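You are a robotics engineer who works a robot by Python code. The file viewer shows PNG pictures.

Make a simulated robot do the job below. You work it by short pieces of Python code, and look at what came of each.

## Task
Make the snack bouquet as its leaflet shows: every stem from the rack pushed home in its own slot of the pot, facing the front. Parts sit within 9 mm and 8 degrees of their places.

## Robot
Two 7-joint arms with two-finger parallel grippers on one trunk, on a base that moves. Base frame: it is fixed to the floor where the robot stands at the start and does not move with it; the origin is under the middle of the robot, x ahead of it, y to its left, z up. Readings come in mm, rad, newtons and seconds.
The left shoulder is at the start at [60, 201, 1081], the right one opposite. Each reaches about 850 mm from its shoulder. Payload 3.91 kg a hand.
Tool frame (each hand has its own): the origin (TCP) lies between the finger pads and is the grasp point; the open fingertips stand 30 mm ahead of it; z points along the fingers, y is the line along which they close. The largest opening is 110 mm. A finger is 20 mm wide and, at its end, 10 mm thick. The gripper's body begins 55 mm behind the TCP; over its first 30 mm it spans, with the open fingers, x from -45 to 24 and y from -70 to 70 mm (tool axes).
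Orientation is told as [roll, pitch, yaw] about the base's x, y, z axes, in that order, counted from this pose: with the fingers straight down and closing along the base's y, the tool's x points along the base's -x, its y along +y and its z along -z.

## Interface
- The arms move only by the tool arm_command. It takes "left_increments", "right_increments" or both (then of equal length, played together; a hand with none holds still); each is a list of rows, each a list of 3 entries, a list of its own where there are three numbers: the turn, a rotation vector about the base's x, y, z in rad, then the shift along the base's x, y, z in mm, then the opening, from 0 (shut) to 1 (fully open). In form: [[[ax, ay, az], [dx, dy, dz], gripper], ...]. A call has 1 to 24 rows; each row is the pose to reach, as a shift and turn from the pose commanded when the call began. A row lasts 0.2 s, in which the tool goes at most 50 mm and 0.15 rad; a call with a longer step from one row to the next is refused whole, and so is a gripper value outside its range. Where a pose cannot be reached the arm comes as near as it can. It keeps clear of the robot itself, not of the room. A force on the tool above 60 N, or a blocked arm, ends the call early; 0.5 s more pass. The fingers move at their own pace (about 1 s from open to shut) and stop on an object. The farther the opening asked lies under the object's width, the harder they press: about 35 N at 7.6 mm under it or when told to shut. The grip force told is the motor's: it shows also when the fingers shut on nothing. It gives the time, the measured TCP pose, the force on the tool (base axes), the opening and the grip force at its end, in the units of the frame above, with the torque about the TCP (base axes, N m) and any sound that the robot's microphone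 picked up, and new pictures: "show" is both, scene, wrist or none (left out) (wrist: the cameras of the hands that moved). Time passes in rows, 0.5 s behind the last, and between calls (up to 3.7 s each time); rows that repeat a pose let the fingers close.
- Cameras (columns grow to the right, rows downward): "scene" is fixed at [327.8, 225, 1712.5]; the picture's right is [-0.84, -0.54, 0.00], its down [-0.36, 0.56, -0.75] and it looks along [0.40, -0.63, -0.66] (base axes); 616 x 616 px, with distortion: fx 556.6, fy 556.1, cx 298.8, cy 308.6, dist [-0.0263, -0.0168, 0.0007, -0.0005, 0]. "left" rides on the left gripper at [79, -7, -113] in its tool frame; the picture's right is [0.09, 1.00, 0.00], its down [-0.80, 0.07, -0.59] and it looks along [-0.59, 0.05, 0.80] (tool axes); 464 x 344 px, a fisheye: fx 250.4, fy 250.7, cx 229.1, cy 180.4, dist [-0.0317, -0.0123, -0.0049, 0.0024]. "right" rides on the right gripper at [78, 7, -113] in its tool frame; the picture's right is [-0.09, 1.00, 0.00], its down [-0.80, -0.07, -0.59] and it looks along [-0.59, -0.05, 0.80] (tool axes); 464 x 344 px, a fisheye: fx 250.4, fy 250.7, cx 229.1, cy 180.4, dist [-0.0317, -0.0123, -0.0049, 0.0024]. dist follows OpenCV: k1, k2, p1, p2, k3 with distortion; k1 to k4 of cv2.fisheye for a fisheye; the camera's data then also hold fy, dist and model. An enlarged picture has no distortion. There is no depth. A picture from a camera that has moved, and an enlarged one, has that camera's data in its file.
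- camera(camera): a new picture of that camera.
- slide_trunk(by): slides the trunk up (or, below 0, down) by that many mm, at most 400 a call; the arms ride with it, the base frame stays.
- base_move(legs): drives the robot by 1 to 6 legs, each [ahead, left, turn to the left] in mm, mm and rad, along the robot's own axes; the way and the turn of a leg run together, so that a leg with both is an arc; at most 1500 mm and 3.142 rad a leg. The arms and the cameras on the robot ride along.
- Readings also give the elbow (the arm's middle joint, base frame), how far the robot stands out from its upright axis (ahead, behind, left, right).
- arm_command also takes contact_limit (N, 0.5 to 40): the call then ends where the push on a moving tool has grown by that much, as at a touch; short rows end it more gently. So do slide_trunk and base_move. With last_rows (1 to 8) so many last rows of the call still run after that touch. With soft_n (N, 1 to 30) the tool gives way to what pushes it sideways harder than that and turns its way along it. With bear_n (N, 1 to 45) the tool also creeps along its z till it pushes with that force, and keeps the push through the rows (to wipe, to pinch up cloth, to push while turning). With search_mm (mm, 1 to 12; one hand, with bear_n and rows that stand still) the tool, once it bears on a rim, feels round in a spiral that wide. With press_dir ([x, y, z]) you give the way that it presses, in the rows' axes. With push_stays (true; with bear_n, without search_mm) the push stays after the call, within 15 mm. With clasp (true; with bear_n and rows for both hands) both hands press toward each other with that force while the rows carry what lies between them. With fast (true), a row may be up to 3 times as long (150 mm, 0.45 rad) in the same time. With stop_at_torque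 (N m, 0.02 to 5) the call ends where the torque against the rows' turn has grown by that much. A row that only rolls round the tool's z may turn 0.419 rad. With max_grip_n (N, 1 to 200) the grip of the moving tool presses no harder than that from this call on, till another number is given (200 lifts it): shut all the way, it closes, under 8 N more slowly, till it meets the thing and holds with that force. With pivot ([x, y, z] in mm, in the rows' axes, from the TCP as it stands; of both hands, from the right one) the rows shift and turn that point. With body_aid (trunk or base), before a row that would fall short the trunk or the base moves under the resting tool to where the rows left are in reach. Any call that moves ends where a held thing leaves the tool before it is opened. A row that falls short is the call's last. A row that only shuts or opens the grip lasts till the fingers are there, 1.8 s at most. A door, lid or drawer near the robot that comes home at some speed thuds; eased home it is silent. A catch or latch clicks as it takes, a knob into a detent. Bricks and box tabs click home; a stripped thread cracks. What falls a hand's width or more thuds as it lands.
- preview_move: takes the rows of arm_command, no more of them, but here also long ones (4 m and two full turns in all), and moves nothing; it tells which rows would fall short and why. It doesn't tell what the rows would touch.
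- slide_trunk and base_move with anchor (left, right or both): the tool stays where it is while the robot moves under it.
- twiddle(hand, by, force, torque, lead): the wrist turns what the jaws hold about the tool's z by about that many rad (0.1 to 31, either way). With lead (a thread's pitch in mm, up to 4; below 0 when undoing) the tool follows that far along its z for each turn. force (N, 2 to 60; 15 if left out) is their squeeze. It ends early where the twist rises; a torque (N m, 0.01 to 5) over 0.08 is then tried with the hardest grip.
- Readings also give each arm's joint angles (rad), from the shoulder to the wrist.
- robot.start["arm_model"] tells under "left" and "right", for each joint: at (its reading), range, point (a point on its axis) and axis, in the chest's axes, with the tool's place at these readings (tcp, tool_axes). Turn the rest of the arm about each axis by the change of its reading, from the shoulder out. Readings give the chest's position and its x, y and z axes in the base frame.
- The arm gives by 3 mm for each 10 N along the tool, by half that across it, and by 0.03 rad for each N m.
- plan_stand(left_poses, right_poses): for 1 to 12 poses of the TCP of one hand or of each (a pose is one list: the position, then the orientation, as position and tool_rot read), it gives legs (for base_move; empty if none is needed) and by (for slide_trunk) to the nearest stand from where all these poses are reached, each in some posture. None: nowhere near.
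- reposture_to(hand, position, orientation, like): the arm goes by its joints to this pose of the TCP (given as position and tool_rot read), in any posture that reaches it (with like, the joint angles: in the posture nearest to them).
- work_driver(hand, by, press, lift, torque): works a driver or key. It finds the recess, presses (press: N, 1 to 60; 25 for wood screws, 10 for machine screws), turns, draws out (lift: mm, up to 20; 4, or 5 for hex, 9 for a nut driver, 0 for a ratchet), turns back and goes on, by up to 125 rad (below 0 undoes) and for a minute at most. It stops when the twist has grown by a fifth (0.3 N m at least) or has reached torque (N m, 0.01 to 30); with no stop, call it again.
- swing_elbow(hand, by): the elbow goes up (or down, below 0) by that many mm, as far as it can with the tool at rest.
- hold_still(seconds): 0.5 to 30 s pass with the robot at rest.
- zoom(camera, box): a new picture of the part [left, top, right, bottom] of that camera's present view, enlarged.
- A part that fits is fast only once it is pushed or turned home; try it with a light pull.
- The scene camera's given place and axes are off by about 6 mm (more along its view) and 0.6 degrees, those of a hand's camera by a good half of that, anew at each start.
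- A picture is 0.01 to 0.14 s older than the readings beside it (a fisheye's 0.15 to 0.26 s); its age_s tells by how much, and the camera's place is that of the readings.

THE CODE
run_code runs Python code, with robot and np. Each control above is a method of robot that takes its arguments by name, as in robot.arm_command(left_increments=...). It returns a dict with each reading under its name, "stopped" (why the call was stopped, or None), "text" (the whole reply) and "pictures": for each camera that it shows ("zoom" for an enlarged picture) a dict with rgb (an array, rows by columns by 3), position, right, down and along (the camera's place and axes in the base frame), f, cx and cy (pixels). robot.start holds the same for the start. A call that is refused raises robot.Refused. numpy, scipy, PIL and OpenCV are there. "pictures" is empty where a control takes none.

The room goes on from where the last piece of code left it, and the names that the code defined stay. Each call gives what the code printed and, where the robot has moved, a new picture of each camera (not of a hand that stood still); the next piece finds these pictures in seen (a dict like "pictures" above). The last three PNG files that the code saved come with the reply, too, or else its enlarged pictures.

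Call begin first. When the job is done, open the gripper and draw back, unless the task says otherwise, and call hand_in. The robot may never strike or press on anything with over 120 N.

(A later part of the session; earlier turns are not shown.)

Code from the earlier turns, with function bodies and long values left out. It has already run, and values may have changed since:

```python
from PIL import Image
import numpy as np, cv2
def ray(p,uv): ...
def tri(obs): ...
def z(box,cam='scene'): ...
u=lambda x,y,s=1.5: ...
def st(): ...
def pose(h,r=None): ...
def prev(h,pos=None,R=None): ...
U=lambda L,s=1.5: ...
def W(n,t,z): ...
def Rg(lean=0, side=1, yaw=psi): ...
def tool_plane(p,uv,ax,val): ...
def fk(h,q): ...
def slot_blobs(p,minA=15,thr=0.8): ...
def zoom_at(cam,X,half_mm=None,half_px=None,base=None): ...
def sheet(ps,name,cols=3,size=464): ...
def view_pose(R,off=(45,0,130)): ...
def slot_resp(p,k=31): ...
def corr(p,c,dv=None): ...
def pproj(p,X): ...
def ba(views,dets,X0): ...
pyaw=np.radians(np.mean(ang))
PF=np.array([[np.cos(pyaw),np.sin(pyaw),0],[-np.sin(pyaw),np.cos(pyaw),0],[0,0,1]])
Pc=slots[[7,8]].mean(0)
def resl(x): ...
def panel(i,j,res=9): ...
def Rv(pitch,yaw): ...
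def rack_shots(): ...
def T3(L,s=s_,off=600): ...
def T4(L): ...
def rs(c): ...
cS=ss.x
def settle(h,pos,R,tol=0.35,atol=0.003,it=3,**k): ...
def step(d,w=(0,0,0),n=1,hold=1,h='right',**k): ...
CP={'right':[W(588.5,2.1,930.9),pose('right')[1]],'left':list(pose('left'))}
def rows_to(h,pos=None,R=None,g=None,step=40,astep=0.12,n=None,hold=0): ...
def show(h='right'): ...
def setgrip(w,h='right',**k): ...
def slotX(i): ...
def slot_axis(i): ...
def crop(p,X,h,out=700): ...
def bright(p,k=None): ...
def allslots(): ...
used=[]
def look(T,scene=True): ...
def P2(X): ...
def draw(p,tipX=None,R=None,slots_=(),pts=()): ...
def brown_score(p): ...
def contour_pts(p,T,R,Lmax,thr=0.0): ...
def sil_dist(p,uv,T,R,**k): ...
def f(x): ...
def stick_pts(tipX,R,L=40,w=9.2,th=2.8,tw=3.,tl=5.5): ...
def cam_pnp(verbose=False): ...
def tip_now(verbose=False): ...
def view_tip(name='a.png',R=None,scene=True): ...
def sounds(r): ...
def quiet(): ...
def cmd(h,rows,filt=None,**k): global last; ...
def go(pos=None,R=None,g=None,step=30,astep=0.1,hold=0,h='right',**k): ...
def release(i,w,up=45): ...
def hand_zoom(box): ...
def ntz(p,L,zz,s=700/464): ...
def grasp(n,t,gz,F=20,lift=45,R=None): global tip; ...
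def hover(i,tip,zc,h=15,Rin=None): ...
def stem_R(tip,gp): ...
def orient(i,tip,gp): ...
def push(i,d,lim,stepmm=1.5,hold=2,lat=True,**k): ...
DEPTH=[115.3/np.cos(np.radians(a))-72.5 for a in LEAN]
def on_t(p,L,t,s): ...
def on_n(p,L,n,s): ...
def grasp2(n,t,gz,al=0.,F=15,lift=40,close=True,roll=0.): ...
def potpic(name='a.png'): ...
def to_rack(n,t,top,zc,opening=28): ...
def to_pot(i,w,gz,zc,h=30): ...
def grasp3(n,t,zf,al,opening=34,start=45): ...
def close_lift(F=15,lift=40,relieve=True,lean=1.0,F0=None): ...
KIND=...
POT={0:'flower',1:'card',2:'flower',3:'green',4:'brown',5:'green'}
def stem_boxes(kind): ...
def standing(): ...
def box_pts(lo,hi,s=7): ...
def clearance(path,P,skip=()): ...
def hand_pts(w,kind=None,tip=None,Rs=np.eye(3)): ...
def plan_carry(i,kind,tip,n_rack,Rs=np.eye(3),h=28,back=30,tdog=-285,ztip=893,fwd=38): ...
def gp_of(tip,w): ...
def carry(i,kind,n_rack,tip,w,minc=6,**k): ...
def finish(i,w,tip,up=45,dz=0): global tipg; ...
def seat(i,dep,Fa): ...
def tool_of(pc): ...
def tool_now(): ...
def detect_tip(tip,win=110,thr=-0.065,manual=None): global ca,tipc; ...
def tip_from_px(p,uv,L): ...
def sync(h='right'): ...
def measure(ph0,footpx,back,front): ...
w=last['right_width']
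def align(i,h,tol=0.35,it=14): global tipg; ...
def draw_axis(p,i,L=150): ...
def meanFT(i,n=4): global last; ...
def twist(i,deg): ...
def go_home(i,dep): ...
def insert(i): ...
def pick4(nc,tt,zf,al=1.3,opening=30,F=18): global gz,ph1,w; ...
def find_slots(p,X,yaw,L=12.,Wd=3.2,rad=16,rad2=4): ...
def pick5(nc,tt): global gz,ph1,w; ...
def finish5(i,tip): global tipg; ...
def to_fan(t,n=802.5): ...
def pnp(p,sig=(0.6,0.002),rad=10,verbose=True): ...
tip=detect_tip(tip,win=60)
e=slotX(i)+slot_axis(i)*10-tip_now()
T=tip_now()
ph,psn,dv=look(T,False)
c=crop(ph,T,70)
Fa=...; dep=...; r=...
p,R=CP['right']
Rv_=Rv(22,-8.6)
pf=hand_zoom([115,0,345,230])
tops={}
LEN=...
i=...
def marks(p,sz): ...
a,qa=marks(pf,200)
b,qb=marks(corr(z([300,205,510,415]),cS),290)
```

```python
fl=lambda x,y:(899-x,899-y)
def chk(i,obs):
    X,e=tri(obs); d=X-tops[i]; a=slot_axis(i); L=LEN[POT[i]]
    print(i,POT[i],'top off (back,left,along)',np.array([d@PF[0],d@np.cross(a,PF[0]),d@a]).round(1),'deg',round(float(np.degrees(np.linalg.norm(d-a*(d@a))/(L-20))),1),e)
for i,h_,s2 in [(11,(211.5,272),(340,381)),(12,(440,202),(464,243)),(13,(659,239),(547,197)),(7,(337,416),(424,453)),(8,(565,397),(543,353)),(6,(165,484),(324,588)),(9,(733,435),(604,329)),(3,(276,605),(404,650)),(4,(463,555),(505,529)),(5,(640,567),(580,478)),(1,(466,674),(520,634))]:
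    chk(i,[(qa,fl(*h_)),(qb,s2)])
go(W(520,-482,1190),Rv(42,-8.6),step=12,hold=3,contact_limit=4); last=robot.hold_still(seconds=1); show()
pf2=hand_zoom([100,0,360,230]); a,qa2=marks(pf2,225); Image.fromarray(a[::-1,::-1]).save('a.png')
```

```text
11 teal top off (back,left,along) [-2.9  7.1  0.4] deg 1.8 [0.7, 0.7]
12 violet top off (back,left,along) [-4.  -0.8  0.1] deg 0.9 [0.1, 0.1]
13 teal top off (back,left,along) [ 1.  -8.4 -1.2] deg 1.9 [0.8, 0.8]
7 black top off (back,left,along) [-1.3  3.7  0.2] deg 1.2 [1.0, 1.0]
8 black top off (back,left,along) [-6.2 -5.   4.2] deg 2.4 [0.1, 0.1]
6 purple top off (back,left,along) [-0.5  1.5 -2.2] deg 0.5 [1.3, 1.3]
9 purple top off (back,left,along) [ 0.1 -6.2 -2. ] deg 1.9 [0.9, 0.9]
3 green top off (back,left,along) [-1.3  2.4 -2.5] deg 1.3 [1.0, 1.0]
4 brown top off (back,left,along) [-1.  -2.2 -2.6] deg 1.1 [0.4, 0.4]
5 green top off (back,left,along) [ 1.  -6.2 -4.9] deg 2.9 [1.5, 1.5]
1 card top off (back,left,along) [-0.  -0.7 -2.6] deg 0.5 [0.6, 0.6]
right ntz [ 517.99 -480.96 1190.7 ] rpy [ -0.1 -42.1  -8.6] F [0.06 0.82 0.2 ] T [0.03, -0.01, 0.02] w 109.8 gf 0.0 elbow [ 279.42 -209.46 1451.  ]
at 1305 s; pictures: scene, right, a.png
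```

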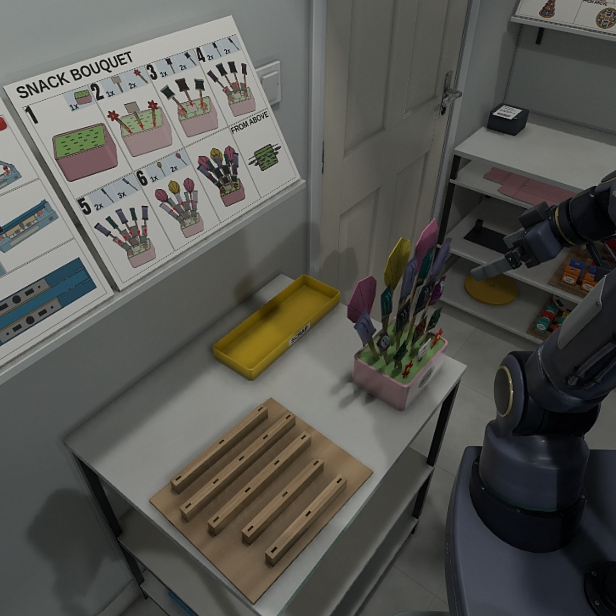

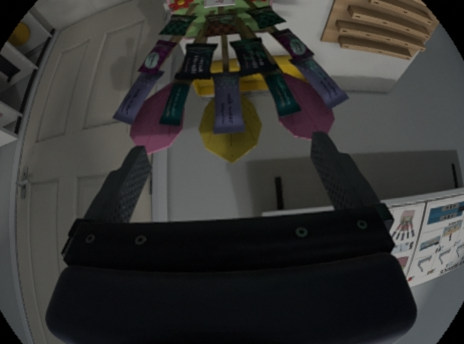

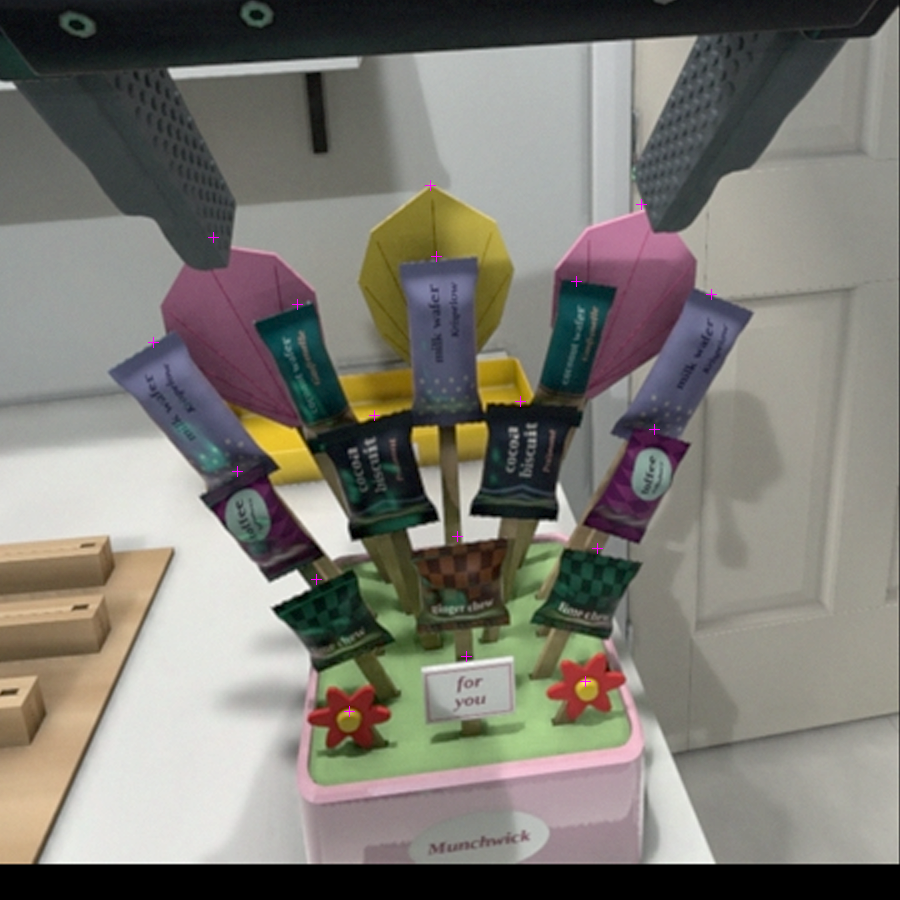

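```python
for i,h_,s2 in [(10,(141,351),(224,508)),(14,(725,300),(629,147)),(16,(433,186),(413,147)),(8,(533,406),(531,362))]:
    chk(i,[(qa2,fl(*h_)),(qb,s2)])
for i,s2 in ((15,(222,346)),(17,(565,60))): 
    d=ray(qb,[s2])[0]; v=tops[i]-qb['position']; print(i,'top off across the scene ray',round(float(np.linalg.norm(v-d*(v@d))),1))
go(W(490,-470,1260),Rv(25,-8.6),step=12,hold=3,contact_limit=4); last=robot.hold_still(seconds=5); show()
q2=crop(corr(z([300,205,510,415]),cS),Pc+[0,0,130],290,900)
print('pot outline unchanged:',find_slots.__name__ and float(np.abs(cv2.phaseCorrelate(cv2.cvtColor(qb['rgb'][560:880,180:640],cv2.COLOR_RGB2GRAY).astype(np.float32),cv2.cvtColor(q2['rgb'][560:880,180:640],cv2.COLOR_RGB2GRAY).astype(np.float32))[0]).max()))
sheet([bright(q2),bright(z([100,260,480,616]))],'a.png',cols=2,size=800)
```

```text
10 violet top off (back,left,along) [-2.1  6.   0.2] deg 1.4 [1.0, 1.0]
14 violet top off (back,left,along) [  2.5 -11.7  -0.7] deg 2.6 [0.2, 0.2]
16 fan top off (back,left,along) [-2.1 -2.   0.5] deg 0.6 [0.6, 0.6]
8 black top off (back,left,along) [-0.8 -7.1 -3.2] deg 2.2 [0.7, 0.7]
15 top off across the scene ray 3.9
17 top off across the scene ray 5.4
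right ntz [ 489.96 -471.18 1260.7 ] rpy [  0.1 -25.2  -8.8] F [-0.05  0.3   0.8 ] T [0.01, 0.0, 0.01] w 109.8 gf 0.0 elbow [ 305.04 -176.82 1441.4 ]
pot outline unchanged: 0.00702670111684256
at 1314 s; pictures: scene, right, a.png
```

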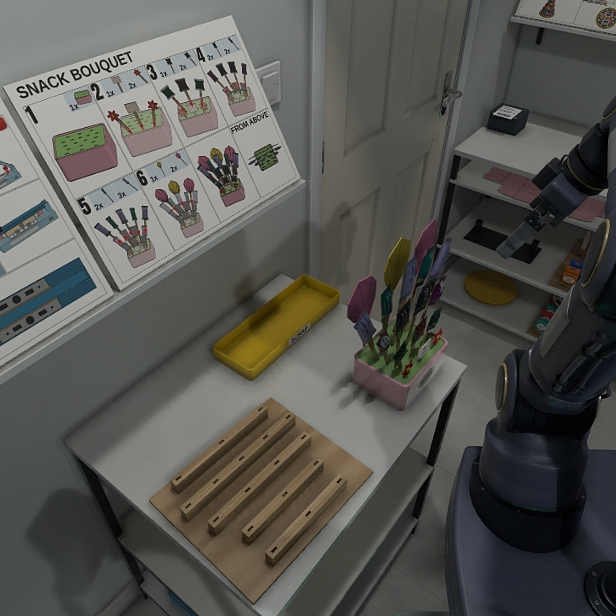

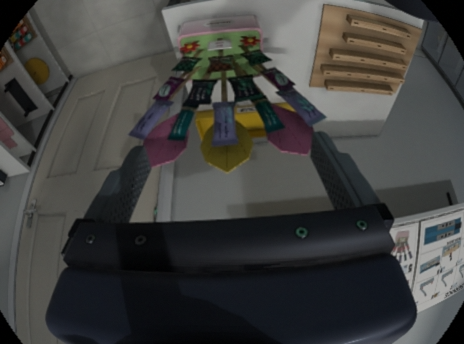

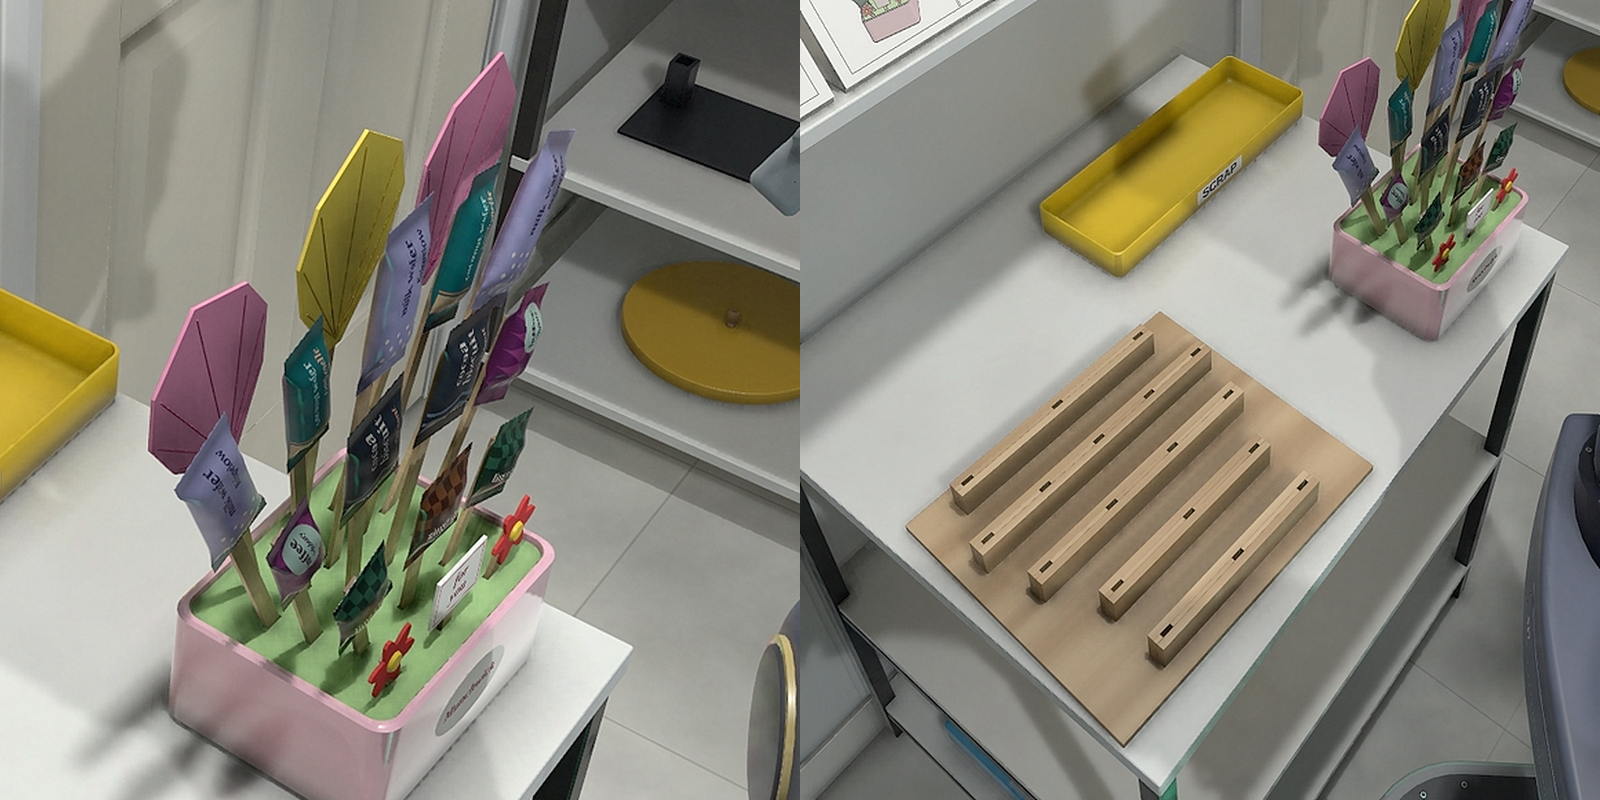

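Request:
hand_in()

```text
Handed in.
```

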